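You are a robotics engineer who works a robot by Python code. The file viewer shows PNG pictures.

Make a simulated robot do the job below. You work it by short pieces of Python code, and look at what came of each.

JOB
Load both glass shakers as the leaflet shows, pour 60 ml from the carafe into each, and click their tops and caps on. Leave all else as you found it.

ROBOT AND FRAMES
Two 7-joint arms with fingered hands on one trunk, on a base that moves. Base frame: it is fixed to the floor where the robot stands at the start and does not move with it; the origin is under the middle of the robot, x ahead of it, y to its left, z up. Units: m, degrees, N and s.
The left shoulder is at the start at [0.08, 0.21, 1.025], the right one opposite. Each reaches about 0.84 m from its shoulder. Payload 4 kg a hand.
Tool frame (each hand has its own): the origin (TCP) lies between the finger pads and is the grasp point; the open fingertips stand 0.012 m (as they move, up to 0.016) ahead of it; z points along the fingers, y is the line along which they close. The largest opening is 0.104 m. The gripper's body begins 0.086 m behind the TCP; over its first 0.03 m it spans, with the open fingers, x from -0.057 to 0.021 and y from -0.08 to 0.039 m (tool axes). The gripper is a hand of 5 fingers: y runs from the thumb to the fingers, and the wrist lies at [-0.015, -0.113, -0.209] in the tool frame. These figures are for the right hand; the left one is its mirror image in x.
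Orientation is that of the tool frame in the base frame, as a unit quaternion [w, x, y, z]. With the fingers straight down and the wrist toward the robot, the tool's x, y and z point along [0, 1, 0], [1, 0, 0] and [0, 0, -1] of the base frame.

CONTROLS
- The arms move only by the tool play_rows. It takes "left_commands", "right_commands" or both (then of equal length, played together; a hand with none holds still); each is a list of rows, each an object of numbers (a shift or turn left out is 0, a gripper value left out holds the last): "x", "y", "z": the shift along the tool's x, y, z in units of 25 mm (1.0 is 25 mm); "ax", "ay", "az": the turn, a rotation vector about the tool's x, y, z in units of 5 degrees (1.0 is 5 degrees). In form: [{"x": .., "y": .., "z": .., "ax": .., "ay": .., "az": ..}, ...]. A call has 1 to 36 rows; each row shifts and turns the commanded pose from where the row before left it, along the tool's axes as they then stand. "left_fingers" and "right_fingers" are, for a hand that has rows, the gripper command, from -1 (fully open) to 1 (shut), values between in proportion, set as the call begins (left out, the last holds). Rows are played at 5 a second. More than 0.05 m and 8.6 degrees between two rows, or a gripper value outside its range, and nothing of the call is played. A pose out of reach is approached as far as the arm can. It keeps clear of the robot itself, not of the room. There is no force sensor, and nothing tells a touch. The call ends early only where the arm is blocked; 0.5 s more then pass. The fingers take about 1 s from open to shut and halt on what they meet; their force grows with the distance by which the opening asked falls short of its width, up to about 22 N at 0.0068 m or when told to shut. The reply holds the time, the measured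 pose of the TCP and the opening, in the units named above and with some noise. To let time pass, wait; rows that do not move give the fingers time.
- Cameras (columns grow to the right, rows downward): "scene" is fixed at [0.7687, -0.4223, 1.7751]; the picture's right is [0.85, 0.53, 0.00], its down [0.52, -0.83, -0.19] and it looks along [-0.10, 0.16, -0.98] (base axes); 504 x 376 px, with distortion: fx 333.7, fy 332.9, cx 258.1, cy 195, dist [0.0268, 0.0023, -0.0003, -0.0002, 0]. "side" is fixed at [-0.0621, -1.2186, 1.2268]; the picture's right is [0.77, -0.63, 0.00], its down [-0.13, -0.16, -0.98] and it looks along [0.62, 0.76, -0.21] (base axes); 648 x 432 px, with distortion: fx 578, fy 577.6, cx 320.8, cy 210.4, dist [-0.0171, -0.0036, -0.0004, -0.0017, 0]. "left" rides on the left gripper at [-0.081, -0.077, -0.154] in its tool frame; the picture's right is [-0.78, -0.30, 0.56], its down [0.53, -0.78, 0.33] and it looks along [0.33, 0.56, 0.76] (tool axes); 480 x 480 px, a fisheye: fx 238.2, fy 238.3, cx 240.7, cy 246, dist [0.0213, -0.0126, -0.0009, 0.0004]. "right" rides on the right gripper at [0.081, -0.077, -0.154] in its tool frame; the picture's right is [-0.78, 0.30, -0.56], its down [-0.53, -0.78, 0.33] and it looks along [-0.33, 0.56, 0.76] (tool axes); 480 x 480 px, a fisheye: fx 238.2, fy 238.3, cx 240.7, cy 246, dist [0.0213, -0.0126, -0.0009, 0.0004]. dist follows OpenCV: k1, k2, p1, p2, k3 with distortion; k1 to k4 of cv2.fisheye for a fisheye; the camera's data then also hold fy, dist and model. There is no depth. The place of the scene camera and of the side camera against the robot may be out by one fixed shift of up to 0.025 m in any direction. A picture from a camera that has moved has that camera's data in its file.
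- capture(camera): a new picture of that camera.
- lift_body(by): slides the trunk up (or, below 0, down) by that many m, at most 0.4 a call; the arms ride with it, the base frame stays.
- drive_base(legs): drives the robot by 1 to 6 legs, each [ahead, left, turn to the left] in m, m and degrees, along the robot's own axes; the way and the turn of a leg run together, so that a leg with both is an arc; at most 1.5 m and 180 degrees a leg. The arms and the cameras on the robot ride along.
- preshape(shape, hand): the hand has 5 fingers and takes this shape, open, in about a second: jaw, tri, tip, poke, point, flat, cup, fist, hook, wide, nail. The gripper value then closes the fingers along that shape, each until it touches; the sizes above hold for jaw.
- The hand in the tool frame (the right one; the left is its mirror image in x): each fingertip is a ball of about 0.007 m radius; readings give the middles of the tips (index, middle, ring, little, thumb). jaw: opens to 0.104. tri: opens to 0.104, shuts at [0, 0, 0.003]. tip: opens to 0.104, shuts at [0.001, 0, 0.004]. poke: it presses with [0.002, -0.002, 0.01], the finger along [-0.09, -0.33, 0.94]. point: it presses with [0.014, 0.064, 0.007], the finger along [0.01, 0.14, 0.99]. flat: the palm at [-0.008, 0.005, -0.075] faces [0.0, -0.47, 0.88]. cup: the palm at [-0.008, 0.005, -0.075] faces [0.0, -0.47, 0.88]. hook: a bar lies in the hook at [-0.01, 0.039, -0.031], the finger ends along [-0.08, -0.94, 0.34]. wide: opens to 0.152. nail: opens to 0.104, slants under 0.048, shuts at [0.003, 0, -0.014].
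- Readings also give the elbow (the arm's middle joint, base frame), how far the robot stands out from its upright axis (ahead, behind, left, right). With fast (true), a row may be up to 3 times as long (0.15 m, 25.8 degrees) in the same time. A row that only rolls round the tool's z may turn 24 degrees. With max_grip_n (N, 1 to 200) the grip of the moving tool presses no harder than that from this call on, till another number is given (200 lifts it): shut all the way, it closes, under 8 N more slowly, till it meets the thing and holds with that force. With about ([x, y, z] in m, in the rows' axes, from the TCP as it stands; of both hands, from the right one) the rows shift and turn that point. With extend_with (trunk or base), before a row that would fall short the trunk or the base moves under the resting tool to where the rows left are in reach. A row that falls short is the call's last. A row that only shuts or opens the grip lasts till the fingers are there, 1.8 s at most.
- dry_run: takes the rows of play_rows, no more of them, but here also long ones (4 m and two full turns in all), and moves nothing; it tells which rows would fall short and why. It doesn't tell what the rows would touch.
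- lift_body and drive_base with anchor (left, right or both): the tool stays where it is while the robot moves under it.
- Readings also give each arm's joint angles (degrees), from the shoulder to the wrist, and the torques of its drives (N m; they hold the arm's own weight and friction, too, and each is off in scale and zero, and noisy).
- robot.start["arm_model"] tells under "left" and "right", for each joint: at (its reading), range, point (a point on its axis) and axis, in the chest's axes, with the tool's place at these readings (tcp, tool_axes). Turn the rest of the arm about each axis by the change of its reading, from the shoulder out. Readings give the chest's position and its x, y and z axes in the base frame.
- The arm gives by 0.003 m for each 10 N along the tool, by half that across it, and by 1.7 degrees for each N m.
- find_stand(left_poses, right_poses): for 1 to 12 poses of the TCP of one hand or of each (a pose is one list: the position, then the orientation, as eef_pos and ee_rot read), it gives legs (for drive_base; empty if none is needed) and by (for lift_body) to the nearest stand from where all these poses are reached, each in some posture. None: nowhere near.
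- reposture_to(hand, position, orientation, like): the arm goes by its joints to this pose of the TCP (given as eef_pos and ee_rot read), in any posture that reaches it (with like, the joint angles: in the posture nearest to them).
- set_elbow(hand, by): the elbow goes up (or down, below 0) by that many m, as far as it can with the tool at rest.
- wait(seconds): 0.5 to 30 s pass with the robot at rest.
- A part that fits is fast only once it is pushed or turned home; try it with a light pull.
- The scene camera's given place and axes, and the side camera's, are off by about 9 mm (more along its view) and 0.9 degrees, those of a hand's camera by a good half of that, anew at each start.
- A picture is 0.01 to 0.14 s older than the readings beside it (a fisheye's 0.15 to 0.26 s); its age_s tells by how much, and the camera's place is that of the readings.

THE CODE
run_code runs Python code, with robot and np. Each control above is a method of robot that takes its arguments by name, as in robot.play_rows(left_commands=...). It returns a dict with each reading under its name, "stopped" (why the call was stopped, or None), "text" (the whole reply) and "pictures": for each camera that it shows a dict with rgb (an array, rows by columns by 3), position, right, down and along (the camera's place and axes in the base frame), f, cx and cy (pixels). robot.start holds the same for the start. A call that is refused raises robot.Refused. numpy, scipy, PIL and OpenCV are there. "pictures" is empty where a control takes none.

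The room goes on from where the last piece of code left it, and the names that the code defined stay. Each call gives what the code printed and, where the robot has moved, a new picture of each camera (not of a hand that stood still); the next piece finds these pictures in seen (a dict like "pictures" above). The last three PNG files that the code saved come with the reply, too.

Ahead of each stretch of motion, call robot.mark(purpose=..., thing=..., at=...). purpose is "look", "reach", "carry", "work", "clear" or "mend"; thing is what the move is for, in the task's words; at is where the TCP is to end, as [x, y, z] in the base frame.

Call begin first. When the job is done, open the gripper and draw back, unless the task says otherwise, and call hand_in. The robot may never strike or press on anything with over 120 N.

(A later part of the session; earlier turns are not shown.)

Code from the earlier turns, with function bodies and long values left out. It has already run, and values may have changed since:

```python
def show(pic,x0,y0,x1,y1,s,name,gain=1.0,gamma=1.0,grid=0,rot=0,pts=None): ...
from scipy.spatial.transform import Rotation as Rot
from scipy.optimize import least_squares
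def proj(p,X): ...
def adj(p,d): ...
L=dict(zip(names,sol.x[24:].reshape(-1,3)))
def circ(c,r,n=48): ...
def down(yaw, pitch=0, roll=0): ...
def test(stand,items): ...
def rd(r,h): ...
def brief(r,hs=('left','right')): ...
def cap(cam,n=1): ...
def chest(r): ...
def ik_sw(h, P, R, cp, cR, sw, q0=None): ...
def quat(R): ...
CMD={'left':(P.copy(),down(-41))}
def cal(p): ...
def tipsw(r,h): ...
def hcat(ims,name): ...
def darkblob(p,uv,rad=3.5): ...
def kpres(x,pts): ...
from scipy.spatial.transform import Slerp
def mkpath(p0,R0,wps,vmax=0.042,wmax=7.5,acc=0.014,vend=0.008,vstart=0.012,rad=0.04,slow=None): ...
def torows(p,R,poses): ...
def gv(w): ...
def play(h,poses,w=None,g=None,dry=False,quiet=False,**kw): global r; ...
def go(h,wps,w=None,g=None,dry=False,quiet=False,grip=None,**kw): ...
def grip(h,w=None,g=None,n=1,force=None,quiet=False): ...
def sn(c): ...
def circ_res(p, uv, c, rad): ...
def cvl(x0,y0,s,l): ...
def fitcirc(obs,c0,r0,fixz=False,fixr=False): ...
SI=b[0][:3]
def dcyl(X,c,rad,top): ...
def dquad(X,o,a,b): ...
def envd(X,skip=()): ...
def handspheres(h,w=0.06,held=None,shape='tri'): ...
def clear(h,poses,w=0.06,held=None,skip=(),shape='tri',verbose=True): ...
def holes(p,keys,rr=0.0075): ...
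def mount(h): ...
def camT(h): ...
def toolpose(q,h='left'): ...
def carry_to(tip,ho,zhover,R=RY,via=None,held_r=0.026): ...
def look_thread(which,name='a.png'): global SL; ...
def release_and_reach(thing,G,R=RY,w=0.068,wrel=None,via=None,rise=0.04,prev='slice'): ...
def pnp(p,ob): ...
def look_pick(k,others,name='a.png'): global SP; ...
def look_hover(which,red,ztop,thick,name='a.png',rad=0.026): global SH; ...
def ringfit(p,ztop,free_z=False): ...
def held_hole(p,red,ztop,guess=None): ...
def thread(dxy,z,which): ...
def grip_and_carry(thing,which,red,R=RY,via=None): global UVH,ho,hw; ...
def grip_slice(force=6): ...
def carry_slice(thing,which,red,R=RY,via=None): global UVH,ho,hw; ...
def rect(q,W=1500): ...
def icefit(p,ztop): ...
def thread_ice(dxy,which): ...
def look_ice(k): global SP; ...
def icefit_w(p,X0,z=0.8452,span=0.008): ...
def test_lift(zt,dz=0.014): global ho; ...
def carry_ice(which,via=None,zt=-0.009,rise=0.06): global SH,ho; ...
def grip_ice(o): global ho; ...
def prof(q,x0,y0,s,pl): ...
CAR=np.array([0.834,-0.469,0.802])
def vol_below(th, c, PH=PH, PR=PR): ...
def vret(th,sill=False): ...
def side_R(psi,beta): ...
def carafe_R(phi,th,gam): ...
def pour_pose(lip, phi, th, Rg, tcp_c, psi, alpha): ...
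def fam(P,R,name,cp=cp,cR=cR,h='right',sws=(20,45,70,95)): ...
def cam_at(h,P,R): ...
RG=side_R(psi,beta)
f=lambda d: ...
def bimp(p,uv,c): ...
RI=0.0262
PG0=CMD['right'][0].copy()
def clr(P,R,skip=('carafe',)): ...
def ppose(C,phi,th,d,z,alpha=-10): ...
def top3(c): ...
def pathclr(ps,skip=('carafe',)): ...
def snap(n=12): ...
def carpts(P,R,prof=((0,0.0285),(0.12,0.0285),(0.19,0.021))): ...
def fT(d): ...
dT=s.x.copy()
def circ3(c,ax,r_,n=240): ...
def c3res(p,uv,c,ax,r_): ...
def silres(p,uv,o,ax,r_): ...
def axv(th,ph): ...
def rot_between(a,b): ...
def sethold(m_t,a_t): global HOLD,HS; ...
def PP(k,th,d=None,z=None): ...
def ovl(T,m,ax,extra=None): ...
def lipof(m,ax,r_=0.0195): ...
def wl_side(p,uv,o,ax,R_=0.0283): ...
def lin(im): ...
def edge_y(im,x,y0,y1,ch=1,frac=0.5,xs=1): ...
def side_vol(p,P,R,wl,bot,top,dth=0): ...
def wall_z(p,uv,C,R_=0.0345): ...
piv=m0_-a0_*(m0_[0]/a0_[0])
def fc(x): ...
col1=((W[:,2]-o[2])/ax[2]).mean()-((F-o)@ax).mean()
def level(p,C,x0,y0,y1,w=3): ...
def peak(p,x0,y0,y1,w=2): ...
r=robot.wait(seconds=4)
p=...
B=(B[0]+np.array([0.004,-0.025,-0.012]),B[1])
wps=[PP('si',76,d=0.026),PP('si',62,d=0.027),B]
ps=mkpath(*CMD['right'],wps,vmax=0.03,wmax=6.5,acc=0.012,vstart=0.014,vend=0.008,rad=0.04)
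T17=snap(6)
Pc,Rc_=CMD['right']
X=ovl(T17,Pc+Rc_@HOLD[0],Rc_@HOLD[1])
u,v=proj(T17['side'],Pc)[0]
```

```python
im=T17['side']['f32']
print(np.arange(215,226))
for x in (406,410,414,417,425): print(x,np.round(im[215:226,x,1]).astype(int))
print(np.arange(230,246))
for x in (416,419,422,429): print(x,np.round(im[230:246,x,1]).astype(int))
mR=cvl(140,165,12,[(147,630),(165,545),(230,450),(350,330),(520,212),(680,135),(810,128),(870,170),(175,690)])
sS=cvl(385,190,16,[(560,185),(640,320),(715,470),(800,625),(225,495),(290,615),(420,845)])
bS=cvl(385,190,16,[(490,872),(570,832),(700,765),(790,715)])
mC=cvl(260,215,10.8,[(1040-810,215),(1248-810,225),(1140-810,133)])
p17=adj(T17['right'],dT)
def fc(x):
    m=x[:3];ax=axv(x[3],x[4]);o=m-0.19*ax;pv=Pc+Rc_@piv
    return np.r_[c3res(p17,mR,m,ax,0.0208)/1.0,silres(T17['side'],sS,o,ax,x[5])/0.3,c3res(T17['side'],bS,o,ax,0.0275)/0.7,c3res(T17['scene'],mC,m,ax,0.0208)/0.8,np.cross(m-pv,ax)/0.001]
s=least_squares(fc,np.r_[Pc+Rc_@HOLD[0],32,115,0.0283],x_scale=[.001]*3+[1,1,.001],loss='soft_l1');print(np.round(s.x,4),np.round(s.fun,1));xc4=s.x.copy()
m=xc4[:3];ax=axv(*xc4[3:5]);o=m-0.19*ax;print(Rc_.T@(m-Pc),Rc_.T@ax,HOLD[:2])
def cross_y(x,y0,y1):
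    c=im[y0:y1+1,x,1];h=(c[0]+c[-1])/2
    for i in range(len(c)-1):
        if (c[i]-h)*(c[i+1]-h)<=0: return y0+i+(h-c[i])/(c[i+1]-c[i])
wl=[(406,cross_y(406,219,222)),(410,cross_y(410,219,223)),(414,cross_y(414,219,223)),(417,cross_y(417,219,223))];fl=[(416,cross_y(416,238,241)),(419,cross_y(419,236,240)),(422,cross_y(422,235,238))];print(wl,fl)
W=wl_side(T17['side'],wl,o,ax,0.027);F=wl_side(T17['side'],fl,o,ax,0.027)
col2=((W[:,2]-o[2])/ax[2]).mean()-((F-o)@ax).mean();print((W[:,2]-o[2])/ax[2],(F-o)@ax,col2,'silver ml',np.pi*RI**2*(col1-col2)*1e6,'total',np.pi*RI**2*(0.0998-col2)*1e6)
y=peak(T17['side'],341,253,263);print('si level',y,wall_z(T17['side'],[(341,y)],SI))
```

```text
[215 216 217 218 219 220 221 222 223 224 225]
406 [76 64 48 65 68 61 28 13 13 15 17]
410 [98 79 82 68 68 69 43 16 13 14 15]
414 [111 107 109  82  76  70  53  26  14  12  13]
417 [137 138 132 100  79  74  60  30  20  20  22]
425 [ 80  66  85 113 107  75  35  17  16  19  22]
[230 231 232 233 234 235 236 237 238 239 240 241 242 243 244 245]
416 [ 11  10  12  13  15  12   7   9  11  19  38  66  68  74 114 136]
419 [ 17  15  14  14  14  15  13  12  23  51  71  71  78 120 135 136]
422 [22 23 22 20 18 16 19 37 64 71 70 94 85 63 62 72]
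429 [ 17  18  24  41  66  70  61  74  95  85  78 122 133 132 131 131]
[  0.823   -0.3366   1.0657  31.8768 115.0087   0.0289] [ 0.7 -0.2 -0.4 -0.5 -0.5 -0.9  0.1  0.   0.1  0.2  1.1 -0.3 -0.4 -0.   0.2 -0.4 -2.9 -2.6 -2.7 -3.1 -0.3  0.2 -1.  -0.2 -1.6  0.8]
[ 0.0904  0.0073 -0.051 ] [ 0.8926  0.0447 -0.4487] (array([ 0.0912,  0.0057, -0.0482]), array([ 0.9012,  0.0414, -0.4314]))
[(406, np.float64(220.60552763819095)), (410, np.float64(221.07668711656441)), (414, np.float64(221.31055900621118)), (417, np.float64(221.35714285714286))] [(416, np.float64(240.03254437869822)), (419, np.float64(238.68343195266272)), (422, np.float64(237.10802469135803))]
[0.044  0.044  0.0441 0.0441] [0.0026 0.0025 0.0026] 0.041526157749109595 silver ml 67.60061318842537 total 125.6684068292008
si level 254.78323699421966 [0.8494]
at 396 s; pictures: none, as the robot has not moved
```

```python
m_t=Rc_.T@(m-0.002*ax-Pc);a_t=Rc_.T@ax;sethold(m_t,a_t)
RP=RG@HOLD[2];print(RP@HOLD[1],np.degrees(np.arcsin(-RP[2,2])),np.degrees(np.arctan2(RP[1,2],RP[0,2])))
PPut=np.array([0.834,-0.469,0.802+0.19])-RP@HOLD[0];print(PPut,PG0)
wps=[(PPut+[0,0.004,0.05],RP),(PPut+[0,0,0.012],RP)]
ps=mkpath(*CMD['right'],wps,vmax=0.03,wmax=6,acc=0.01,vstart=0.008,vend=0.006,rad=0.035)
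pathclr(ps,('carafe','table'));pathclr([(PPut,RP)],('carafe',));assert play('right',ps,dry=True)
play('right',ps)
T18=snap(4)
Pc,Rc_=CMD['right'];X=ovl(T18,Pc+Rc_@HOLD[0],Rc_@HOLD[1],circ(CAR,0.0283))
show(T18['side'],395,180,480,315,8,'a.png',gain=1.6,grid=10,pts=proj(T18['side'],X))
show(T18['right'],130,150,400,420,4,'b.png',gain=1.7,grid=20,pts=proj(adj(T18['right'],dT),X))
show(T18['scene'],225,250,300,325,11,'c.png',gain=1.5,grid=10,pts=proj(T18['scene'],X))
```

```text
[-0.  0.  1.] 26.659623978114272 76.97605571392423
[ 0.8324 -0.4636  0.8901] [ 0.8352 -0.4648  0.8892]
clear [('Scap', (0.028, 10)), ('St', (0.038, 10)), ('leaflet', (0.038, 10)), ('Ct', (0.051, 10)), ('si', (0.059, 0))]
clear [('table', (-0.0, 0)), ('St', (0.027, 0)), ('Scap', (0.028, 0)), ('leaflet', (0.037, 0)), ('Ct', (0.044, 0))]
11 rows: every row is in reach
t 402.5 11 rows; stopped None pos [ 0.833  -0.4627  0.904 ] err mm [0.6 0.9 1.9] deg [ 0.1 -0.1 -0. ] w 0.0431 elbow [0.459, -0.4247, 1.0184] q [66.5, 32.1, -46.2, 54.6, 95.5, -78.5, -26.9] chest [0.4254, -0.0557, 1.2805]
at 411 s; pictures: scene, right, side, a.png, b.png, c.png
```

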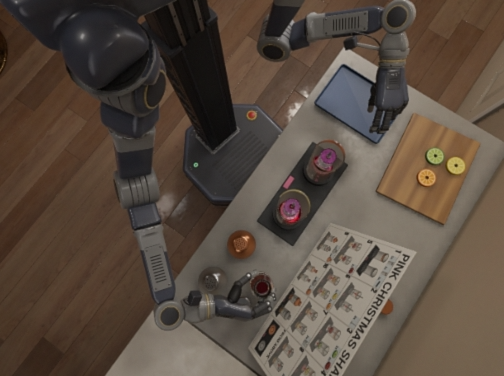

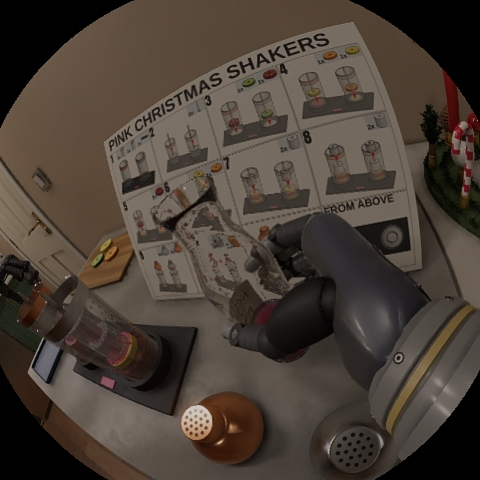

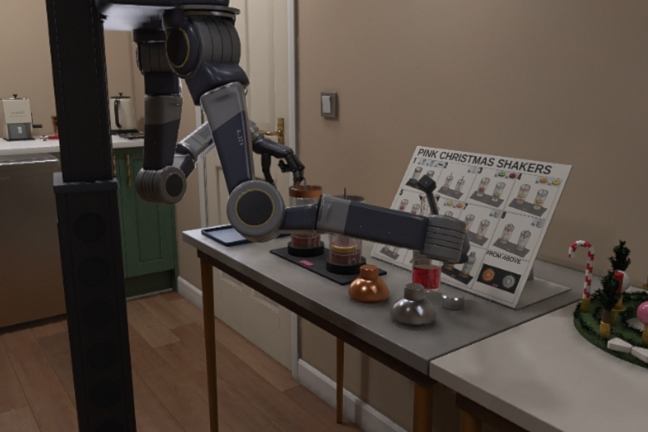

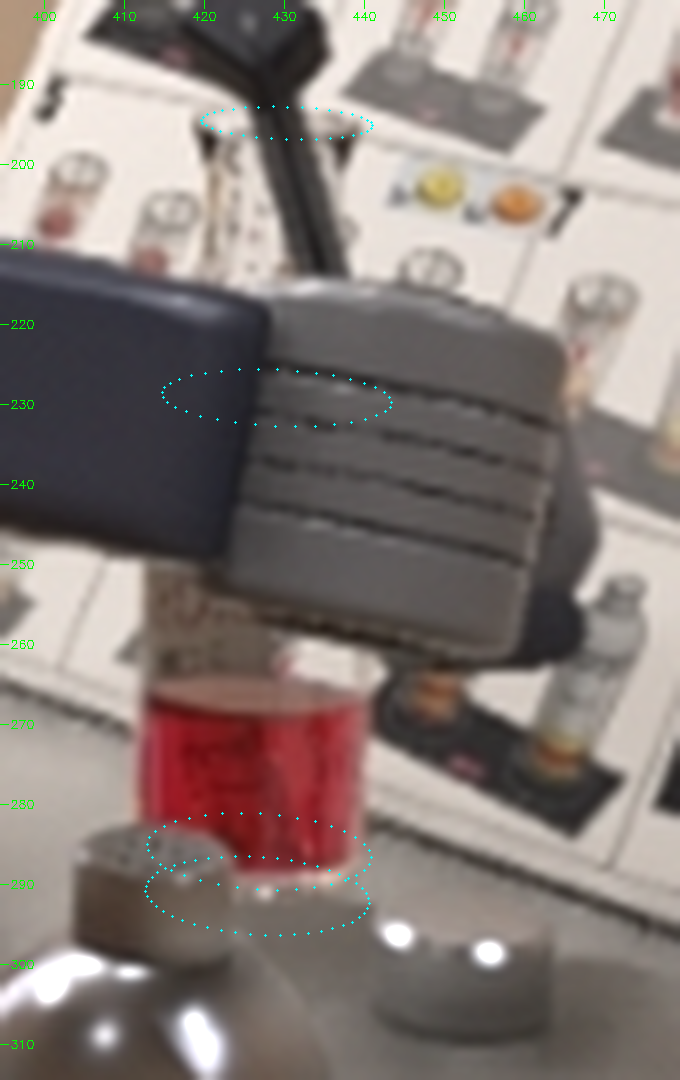

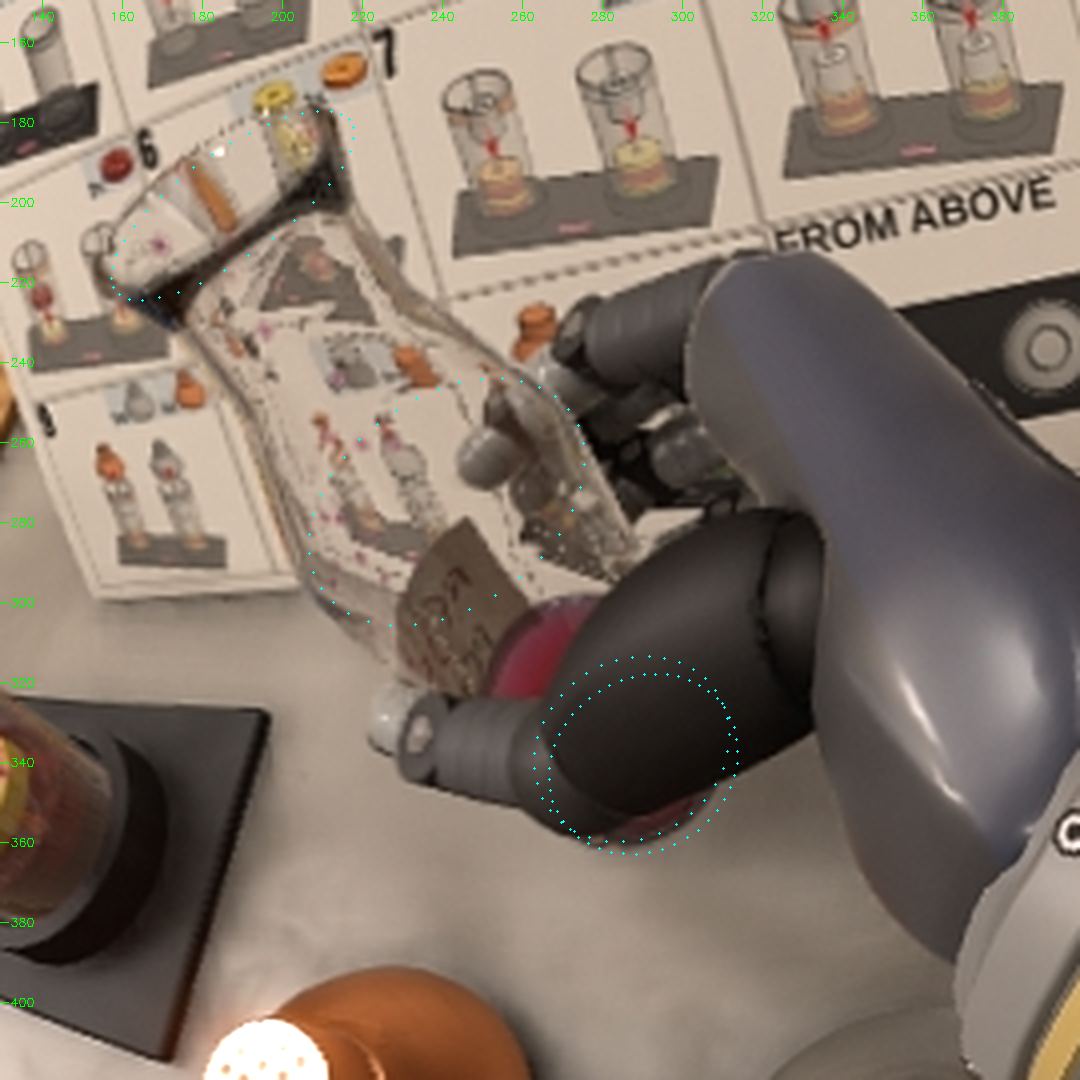

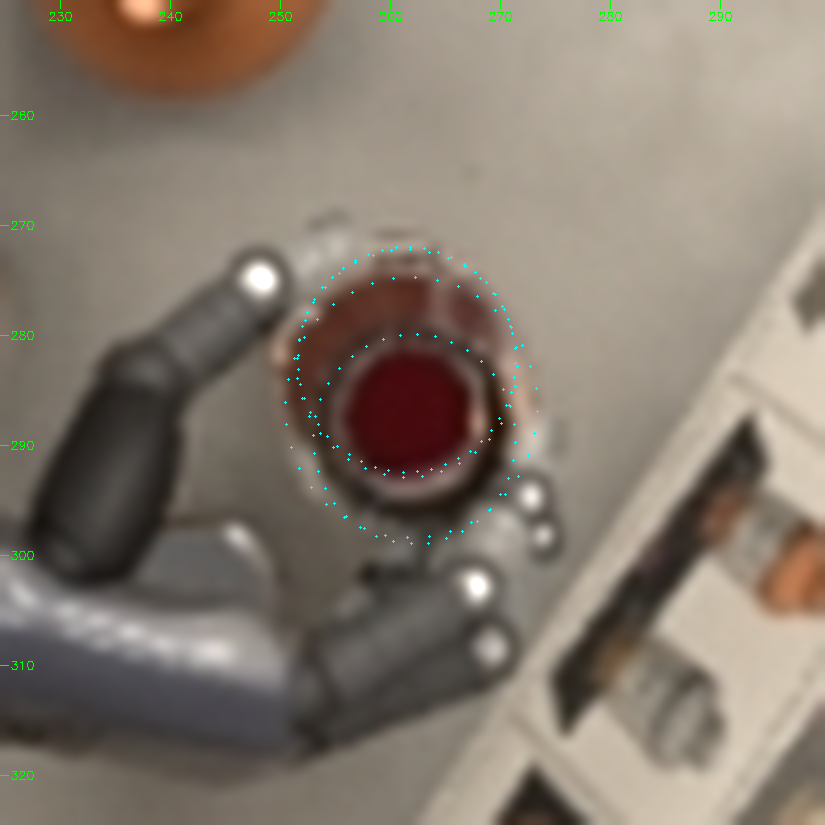

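```python
P1=CMD['right'][0]-np.array([0,0,0.0138])
go('right',[(P1,RP)],vmax=0.006,vstart=0.005,vend=0.003)
pb=cal(cap('side',2))
YAW=-8;RT=down(YAW)
ABOVE=np.array([L['St'][0],L['St'][1],0.915])
hh=np.array([np.cos(np.radians(77)),np.sin(np.radians(77)),0])
Rm_=Slerp([0,1],Rot.from_matrix([RP,RT]))(0.45).as_matrix()
wps=[(P1-0.062*hh+[0,0,0.03],RP),(np.array([0.755,-0.555,0.965]),Rm_),(ABOVE,RT)]
ps=mkpath(P1,RP,wps,vmax=0.034,acc=0.012,vstart=0.008,rad=0.035)
c=clear('right',ps,w=0.092,shape='jaw');clear('right',ps[2:],w=0.092,shape='jaw');ok=play('right',ps,dry=True)
for p_,R_ in ps:
    S_=handspheres('right',0.092,None,'jaw');X=p_+S_[:,:3]@R_.T;d=envd(X);print(np.round(p_,3),top3({k:float((v-S_[:,3]).min()) for k,v in d.items()})[:2])
show(pb,395,240,480,315,10,'a.png',gain=1.6,grid=10,pts=proj(pb,circ(CAR,0.0283)))
```

```text
t 415.2 3 rows; stopped None pos [ 0.8328 -0.4632  0.8903] err mm [0.4 0.4 2. ] deg [ 0.1 -0.1 -0. ] w 0.0425 elbow [0.4564, -0.4303, 1.021] q [66.2, 32.8, -47.9, 51.6, 97.5, -77.5, -29.5] chest [0.4252, -0.0554, 1.2805]
clearance [('carafe', (0.006, 0, 20)), ('Ct', (0.03, 0, 16)), ('St', (0.03, 0, 28)), ('leaflet', (0.03, 0, 13))]
clearance [('carafe', (0.014, 0, 0)), ('St', (0.041, 0, 17)), ('leaflet', (0.042, 0, 13)), ('Scap', (0.046, 0, 21))]
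13 rows: every row is in reach
[ 0.83  -0.475  0.894] [('carafe', 0.011), ('St', 0.033)]
[ 0.825 -0.497  0.905] [('carafe', 0.017), ('St', 0.041)]
[ 0.815 -0.52   0.919] [('carafe', 0.028), ('St', 0.047)]
[ 0.801 -0.533  0.931] [('carafe', 0.033), ('St', 0.056)]
[ 0.785 -0.54   0.943] [('carafe', 0.037), ('St', 0.068)]
[ 0.768 -0.548  0.955] [('carafe', 0.044), ('St', 0.08)]
[ 0.755 -0.552  0.959] [('carafe', 0.051), ('St', 0.084)]
[ 0.745 -0.551  0.953] [('carafe', 0.052), ('St', 0.077)]
[ 0.736 -0.548  0.942] [('carafe', 0.053), ('St', 0.067)]
[ 0.728 -0.545  0.932] [('carafe', 0.054), ('St', 0.058)]
[ 0.721 -0.542  0.924] [('St', 0.05), ('carafe', 0.052)]
[ 0.717 -0.541  0.919] [('St', 0.045), ('carafe', 0.051)]
[ 0.714 -0.54   0.915] [('St', 0.042), ('carafe', 0.05)]
at 417 s; pictures: scene, right, side, a.png
```

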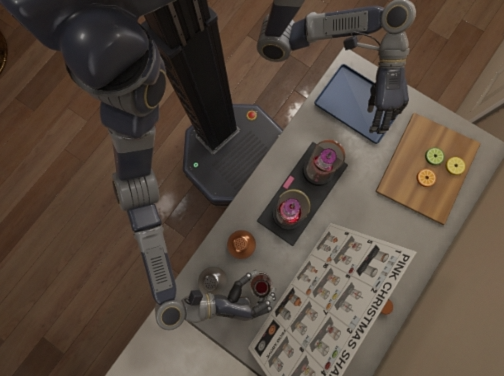

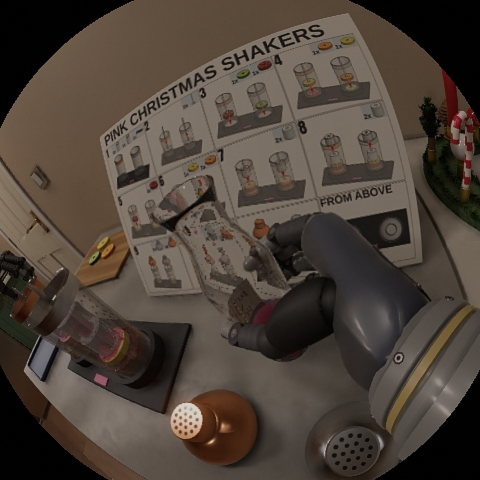

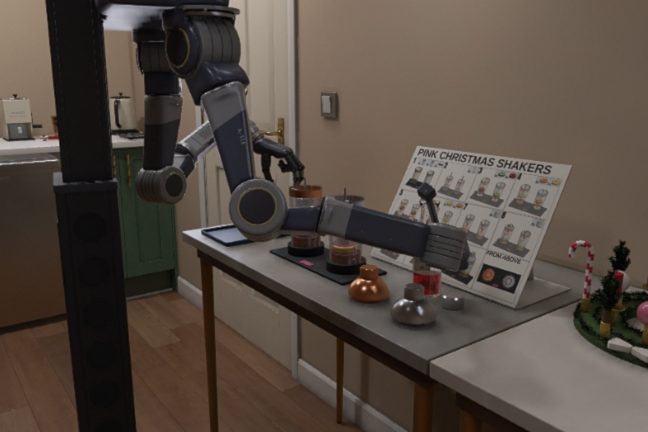

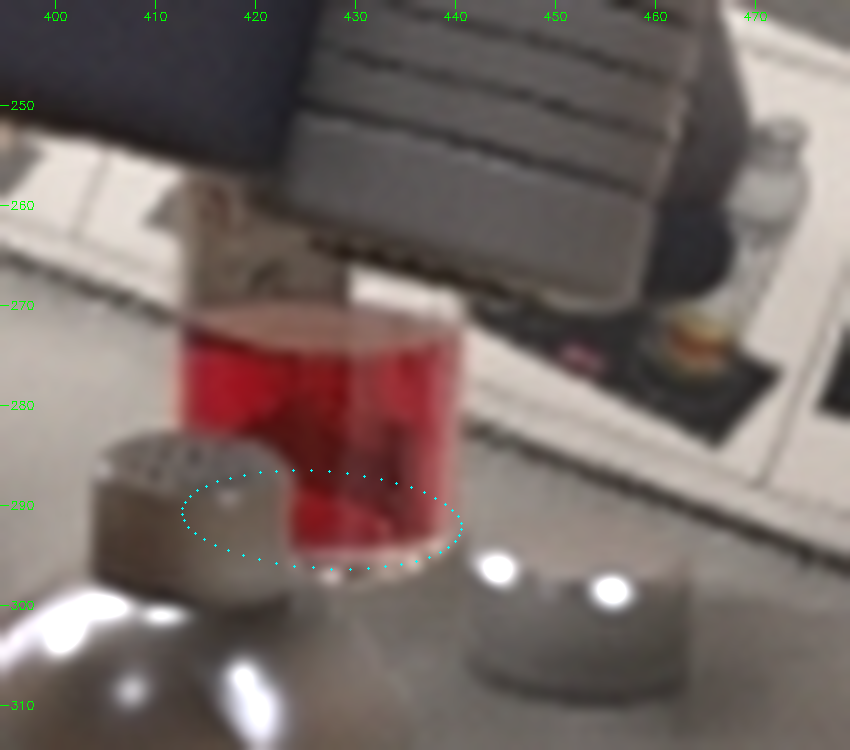

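```python
robot.mark(purpose='clear',thing='carafe',at=(P1-0.062*hh+[0,0,0.03]).tolist())
grip('right',w=0.095)
robot.mark(purpose='reach',thing='silver top',at=[L['St'][0],L['St'][1],0.857])
play('right',ps)
r=robot.preshape(shape='tri',hand='right');brief(r,('right',))
U1=snap(8)
X=np.vstack([circ(L['St'],0.0175),circ([L['St'][0],L['St'][1],0.812],0.042),circ(L['Ct'],0.0175),circ(CAR,0.0283),circ(L['Scap'],0.021)])
show(U1['side'],335,180,480,335,7.5,'a.png',gain=1.5,grid=10,pts=proj(U1['side'],X))
show(U1['right'],0,100,400,480,2.8,'b.png',gain=1.5,grid=20,pts=proj(U1['right'],X))
im=U1['side']['f32'];print(np.arange(268,280),np.arange(290,300))
for x in (426,428,430): print(x,np.round(im[268:280,x,1]).astype(int),np.round(im[290:300,x,1]).astype(int))
```

```text
t 419.4 1 rows; stopped None pos [ 0.8326 -0.4632  0.8883] err mm [0.2 0.4 0. ] deg [-0. -0. -0.] w 0.0936 elbow [0.4576, -0.426, 1.0196] q [66.3, 32.6, -47.9, 51.7, 97.3, -77.4, -29.5] chest [0.4251, -0.0553, 1.2804]
t 422.9 13 rows; stopped None pos [ 0.7145 -0.5392  0.9153] err mm [0.9 0.4 0.3] deg [-0.2 -0.2  0.1] w 0.0936 elbow [0.4006, -0.352, 0.991] q [96.1, 18.7, -60.5, 104.0, 39.0, -81.8, -34.1] chest [0.4261, -0.0548, 1.2799]
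t 424.1 stopped None base [0.4276, -0.0524, -14.3] chest [0.426, -0.0549, 1.2799]
right [0.7142, -0.5403, 0.9146] [0.001, 0.754, 0.657, 0.0] w 0.0966 tri 
  q [96.2, 18.8, -60.4, 104.0, 39.1, -81.9, -34.1] elbow [0.4002, -0.3533, 0.9941] 
  tq [0.21, 5.44, 1.71, 6.99, 0.59, 1.06, 0.11] 
  tips [[0.0079, 0.0541, 0.0034], [-0.0092, 0.0589, 0.0036], [-0.0253, -0.0063, -0.0518], [-0.0371, -0.01, -0.0548], [0.0005, -0.0594, 0.0022]]
[268 269 270 271 272 273 274 275 276 277 278 279] [290 291 292 293 294 295 296 297 298 299]
426 [52 48 51 62 61 60 57 38 20 16 18 17] [19 17 16 18 34 62 73 82 84 84]
428 [44 41 44 59 60 59 57 42 19 13 16 13] [25 22 23 25 38 65 70 74 78 77]
430 [106 106  79  68  68  67  66  58  36  30  34  34] [29 31 28 30 42 71 72 69 76 69]
at 441 s; pictures: scene, right, side, a.png, b.png
```

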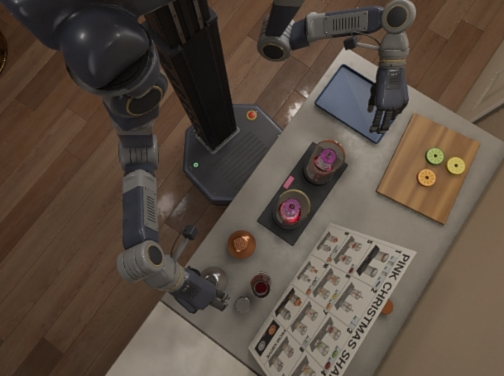

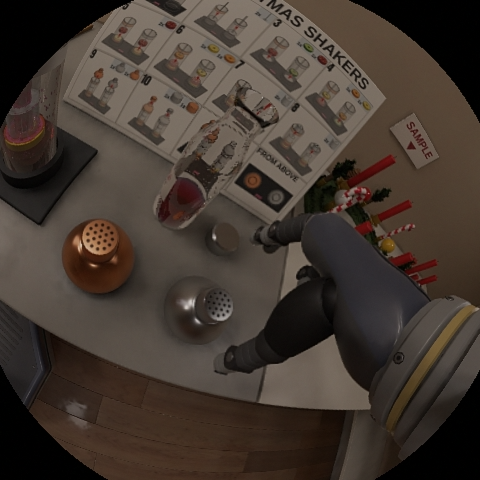

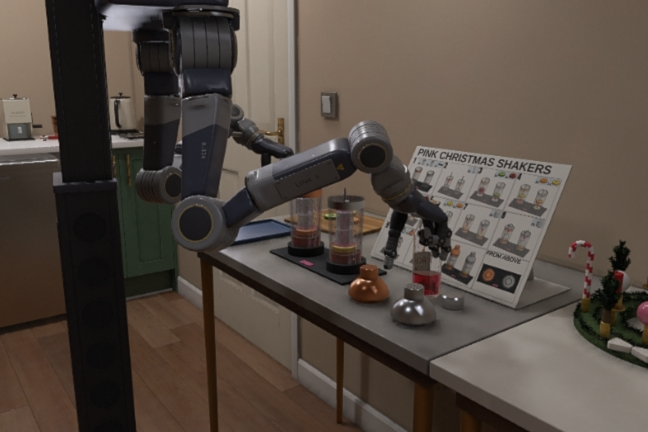

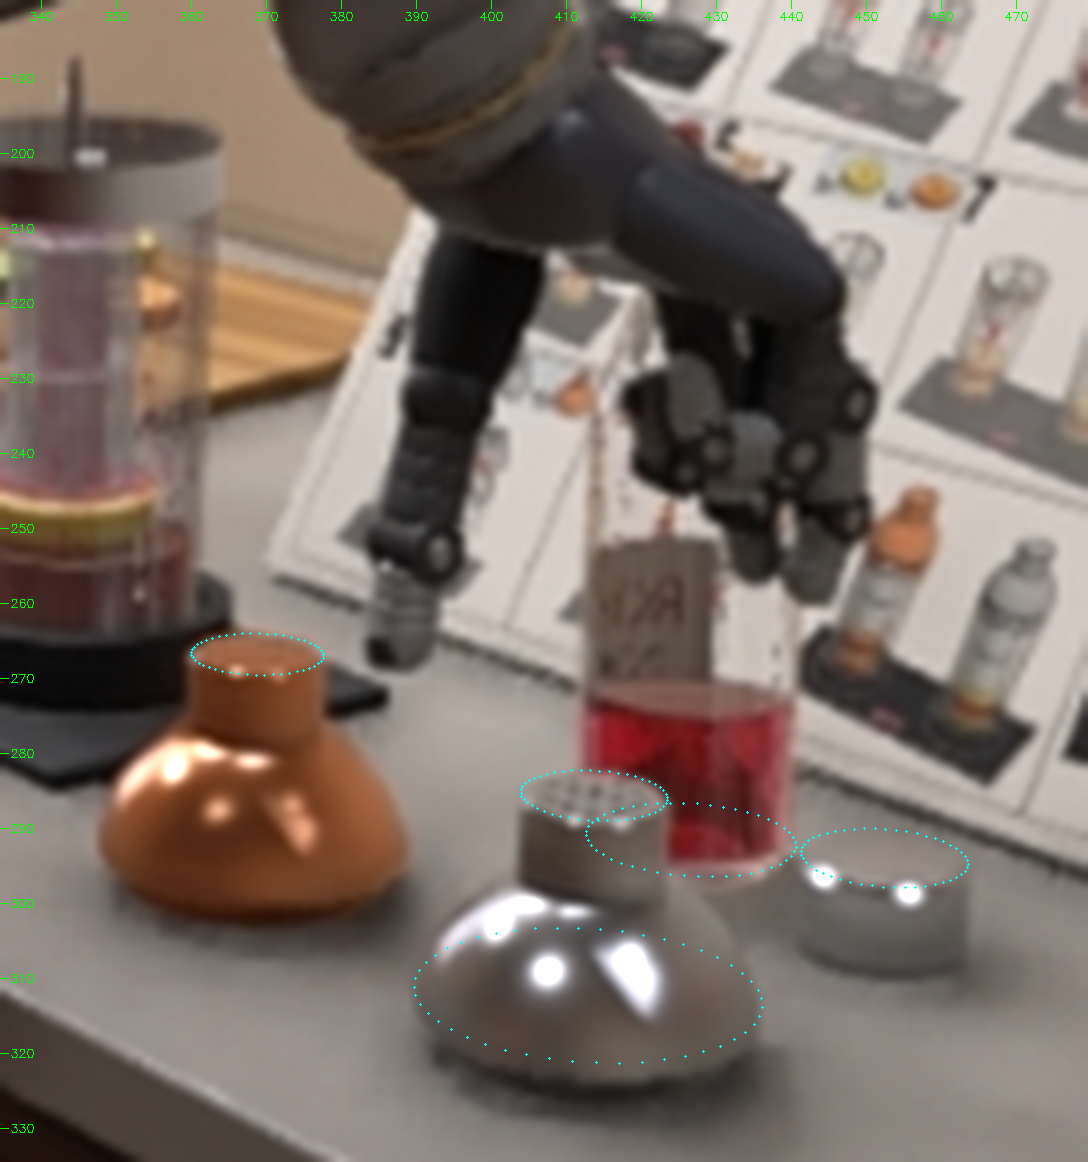

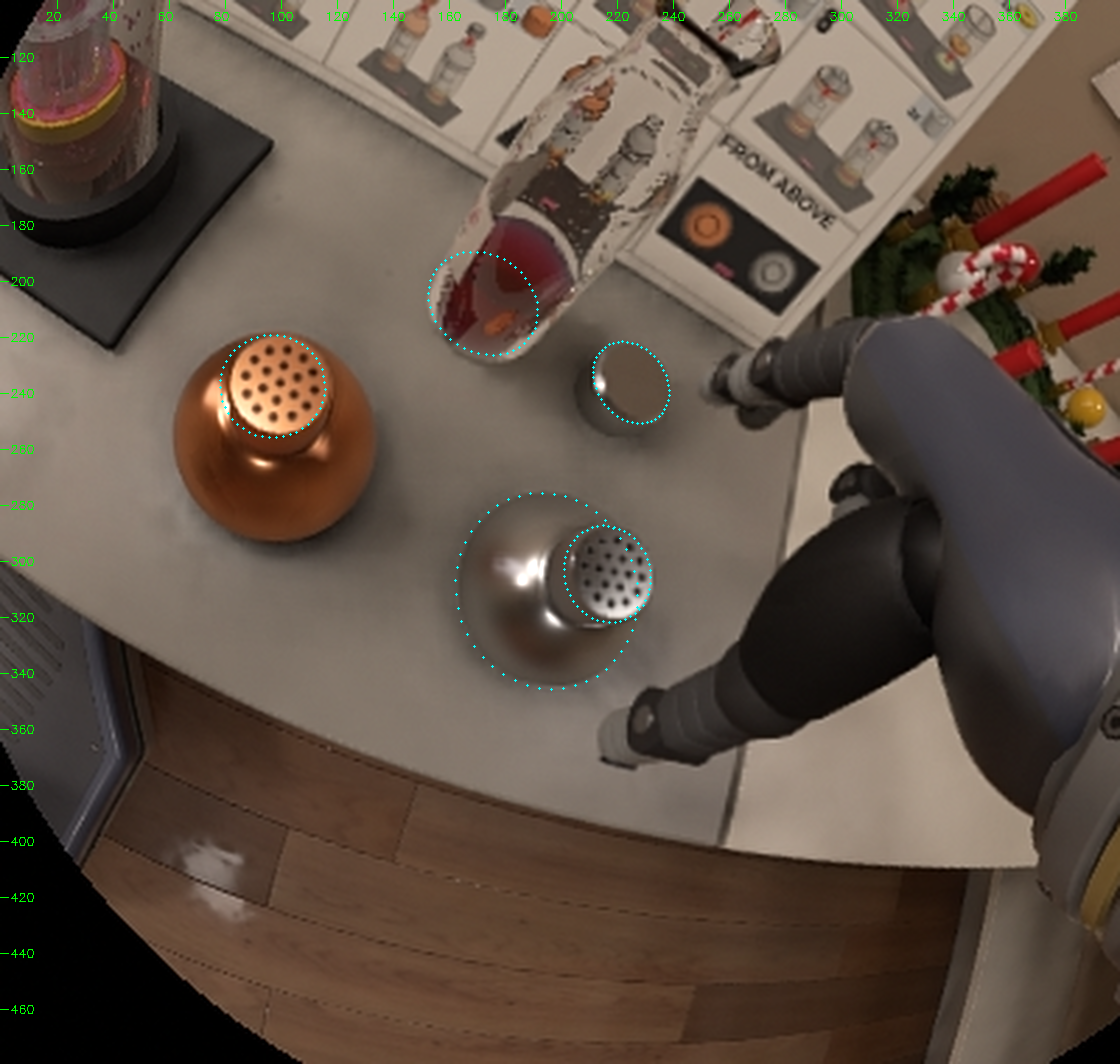

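```python
PS=np.array([L['St'][0],L['St'][1],0.8535])
ps=mkpath(*CMD['right'],[(PS,RT)],vmax=0.018,vstart=0.007,vend=0.005)
play('right',ps,w=0.056)
U2=cal(cap('right',3))
grip('right',w=0.024,force=16)
brief(r,('right',))
U3={c:cal(cap(c,3)) for c in ('right','side')}
X=np.vstack([circ(L['St'],0.0175),circ([L['St'][0],L['St'][1],0.812],0.042)])
hcat([show(p,170,230,310,380,5.5,None,gain=1.6,grid=20,pts=proj(p,X)) for p in (U2,U3['right'])],'a.png')
show(U3['side'],370,240,460,335,10,'b.png',gain=1.5,grid=10,pts=proj(U3['side'],X))
```

```text
t 445.4 5 rows; stopped None pos [ 0.7132 -0.5392  0.8538] err mm [-0.4  0.4  0.3] deg [-0.1 -0.1  0.1] w 0.0539 elbow [0.4267, -0.3067, 0.978] q [91.1, 8.7, -50.5, 96.6, 33.6, -76.0, -46.7] chest [0.4261, -0.0548, 1.28]
t 449.3 1 rows; stopped None pos [ 0.7131 -0.5403  0.8541] err mm [-0.5 -0.7  0.6] deg [-0.2 -0.2  0.1] w 0.0303 elbow [0.4267, -0.3067, 0.978] q [91.1, 8.8, -50.5, 96.5, 33.7, -75.9, -46.8] chest [0.426, -0.0544, 1.2801]
t 449.3 stopped None base [0.4276, -0.0524, -14.3] chest [0.426, -0.0544, 1.2801]
right [0.7131, -0.5403, 0.8541] [0.002, 0.754, 0.657, 0.0] w 0.0303 tri 
  q [91.1, 8.8, -50.5, 96.5, 33.7, -75.9, -46.8] elbow [0.4267, -0.3067, 0.978] 
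  tq [0.09, 5.12, 0.92, 6.74, 0.47, 1.02, 0.07] 
  tips [[0.0077, 0.0212, 0.0039], [-0.0093, 0.0224, 0.0042], [-0.0241, -0.0063, -0.065], [-0.0366, -0.0061, -0.0702], [-0.0001, -0.0241, 0.0026]]
at 453 s; pictures: scene, right, side, a.png, b.png
```

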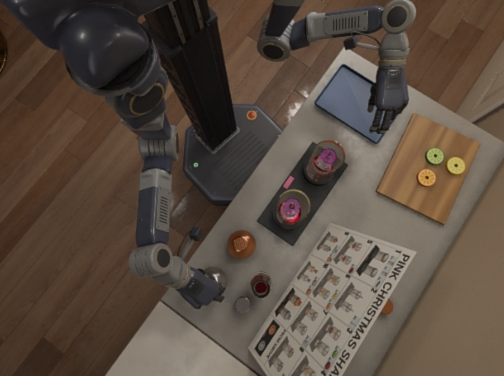

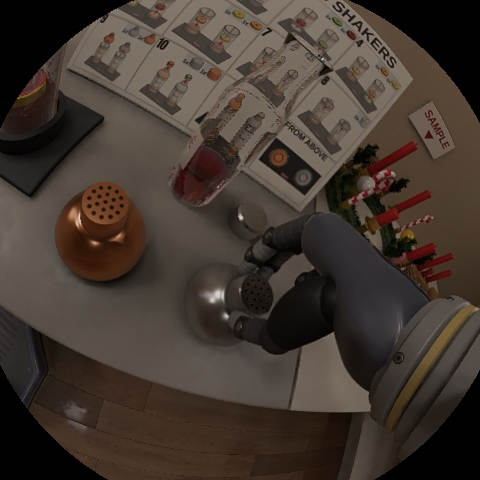

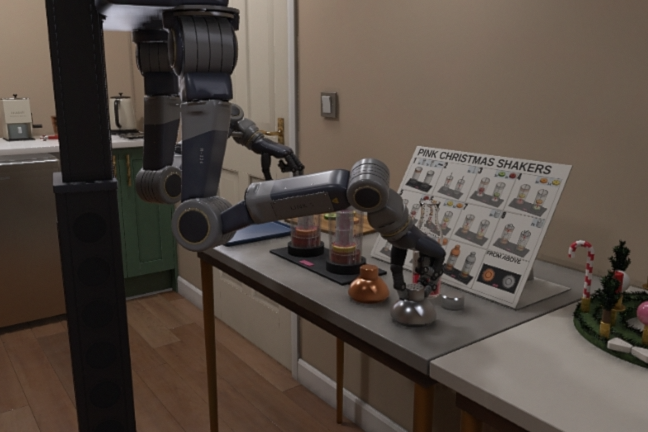

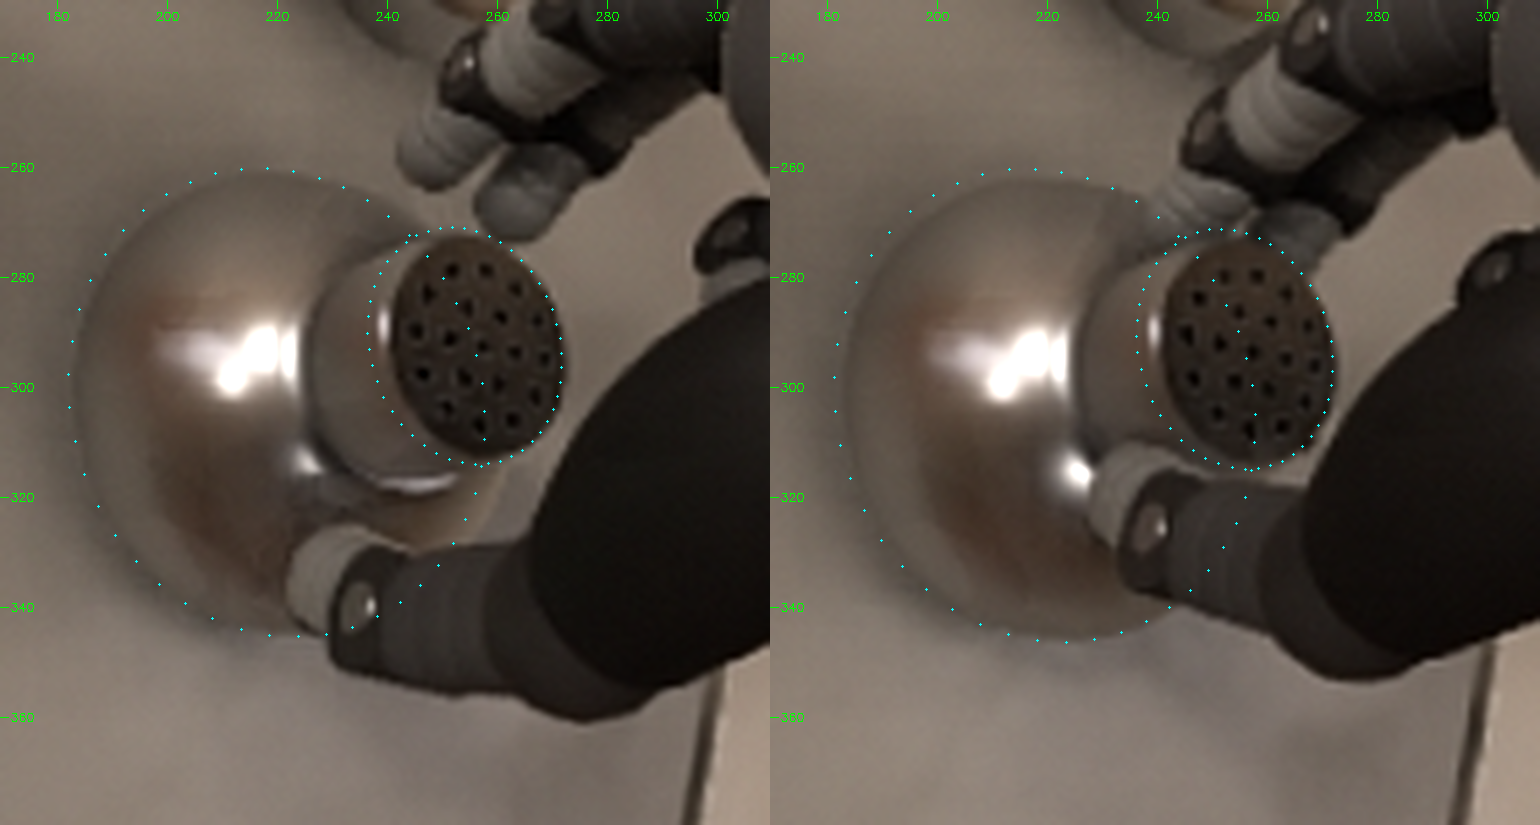

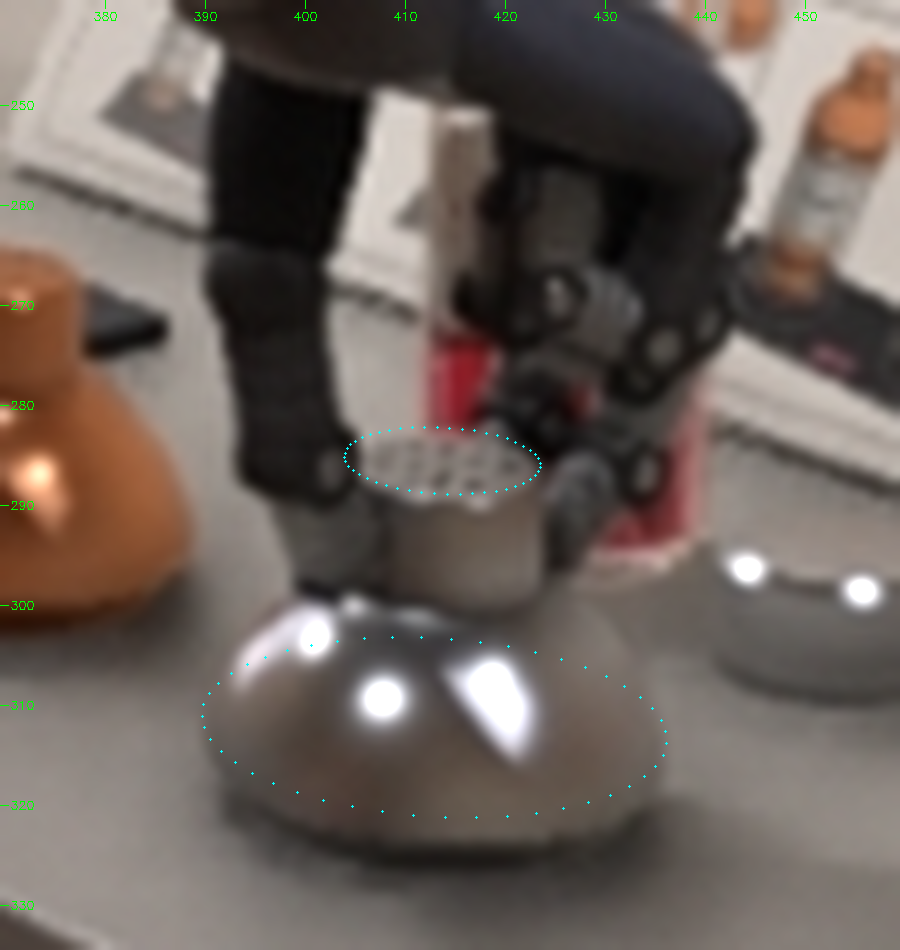

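```python
an=np.radians(np.arange(0,360,30))
TOPS=np.array([[0.035*np.cos(a),0.035*np.sin(a),0.045,0.007] for a in an]+[[0.02*np.cos(a),0.02*np.sin(a),0.025,0.008] for a in an])
HOV=np.array([SI[0],SI[1],1.029])
wps=[(PS+[0,0.004,0.075],RT),((0.735,-0.40,1.04),RT),((SI[0],SI[1],1.085),RT),(HOV,RT)]
ps=mkpath(*CMD['right'],wps,vmax=0.04,acc=0.012,vstart=0.008,vend=0.005,rad=0.035)
clear('right',ps[:-2],w=0.03,held=TOPS,skip=('St','table'));assert play('right',ps,dry=True)
for p_,R_ in ps[-8:]: print(np.round(p_,3))
```

```text
clearance [('sirod', (0.025, 12, 37)), ('si', (0.031, 12, 26)), ('carafe', (0.038, 5, 29)), ('Ct', (0.038, 3, 26))]
15 rows: every row is in reach
[ 0.744 -0.381  1.046]
[ 0.758 -0.346  1.057]
[ 0.773 -0.312  1.069]
[ 0.787 -0.28   1.079]
[ 0.794 -0.265  1.072]
[ 0.795 -0.262  1.053]
[ 0.795 -0.262  1.037]
[ 0.795 -0.262  1.029]
at 456 s; pictures: scene, side
```

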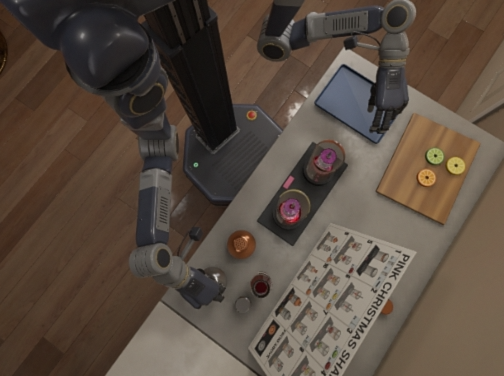

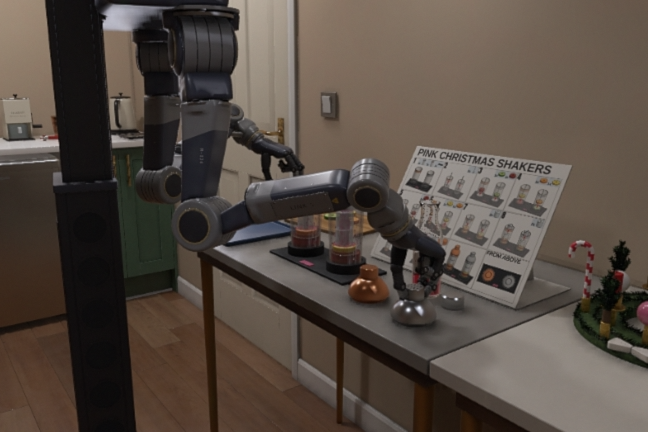

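```python
robot.mark(purpose='carry',thing='silver top onto the silver shaker',at=[SI[0],SI[1],1.016])
play('right',ps);brief(r,('right',))
U4=snap(5)
def topX(P,C): return np.vstack([circ([P[0],P[1],P[2]-0.042],0.042),circ([P[0],P[1],P[2]+0.0092],0.0175,24),circ(C,0.0413)])
X=topX(HOV,SI)
hcat([show(U4['side'],315,150,375,220,11,None,gain=1.7,grid=10),show(U4['side'],315,150,375,220,11,None,gain=1.7,pts=proj(U4['side'],X))],'a.png')
hcat([show(U4['left'],285,20,375,110,8.5,None,gain=1.6,grid=10),show(U4['left'],285,20,375,110,8.5,None,gain=1.6,pts=proj(U4['left'],X))],'b.png')
show(U4['right'],140,220,320,380,6,'c.png',gain=1.7,grid=20,pts=proj(U4['right'],X))
```

```text
t 460.7 15 rows; stopped None pos [ 0.7957 -0.2609  1.0307] err mm [1.  1.  1.7] deg [-0.1 -0.1  0.1] w 0.0286 elbow [0.5328, -0.4078, 1.0179] q [36.2, 32.4, -64.4, 126.8, 13.5, -105.5, 34.6] chest [0.4266, -0.0545, 1.2799]
t 460.7 stopped None base [0.4276, -0.0524, -14.3] chest [0.4266, -0.0545, 1.2799]
right [0.7957, -0.2609, 1.0307] [0.001, 0.754, 0.657, 0.0] w 0.0286 tri 
  q [36.2, 32.4, -64.4, 126.8, 13.5, -105.5, 34.6] elbow [0.5328, -0.4078, 1.0179] 
  tq [0.08, 6.29, 1.95, 4.9, -0.47, 1.13, 0.1] 
  tips [[0.0075, 0.0189, 0.0037], [-0.0086, 0.0214, 0.0036], [-0.0245, -0.004, -0.0655], [-0.0366, -0.0055, -0.0709], [-0.0013, -0.022, 0.0029]]
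at 471 s; pictures: scene, right, side, a.png, b.png, c.png
```

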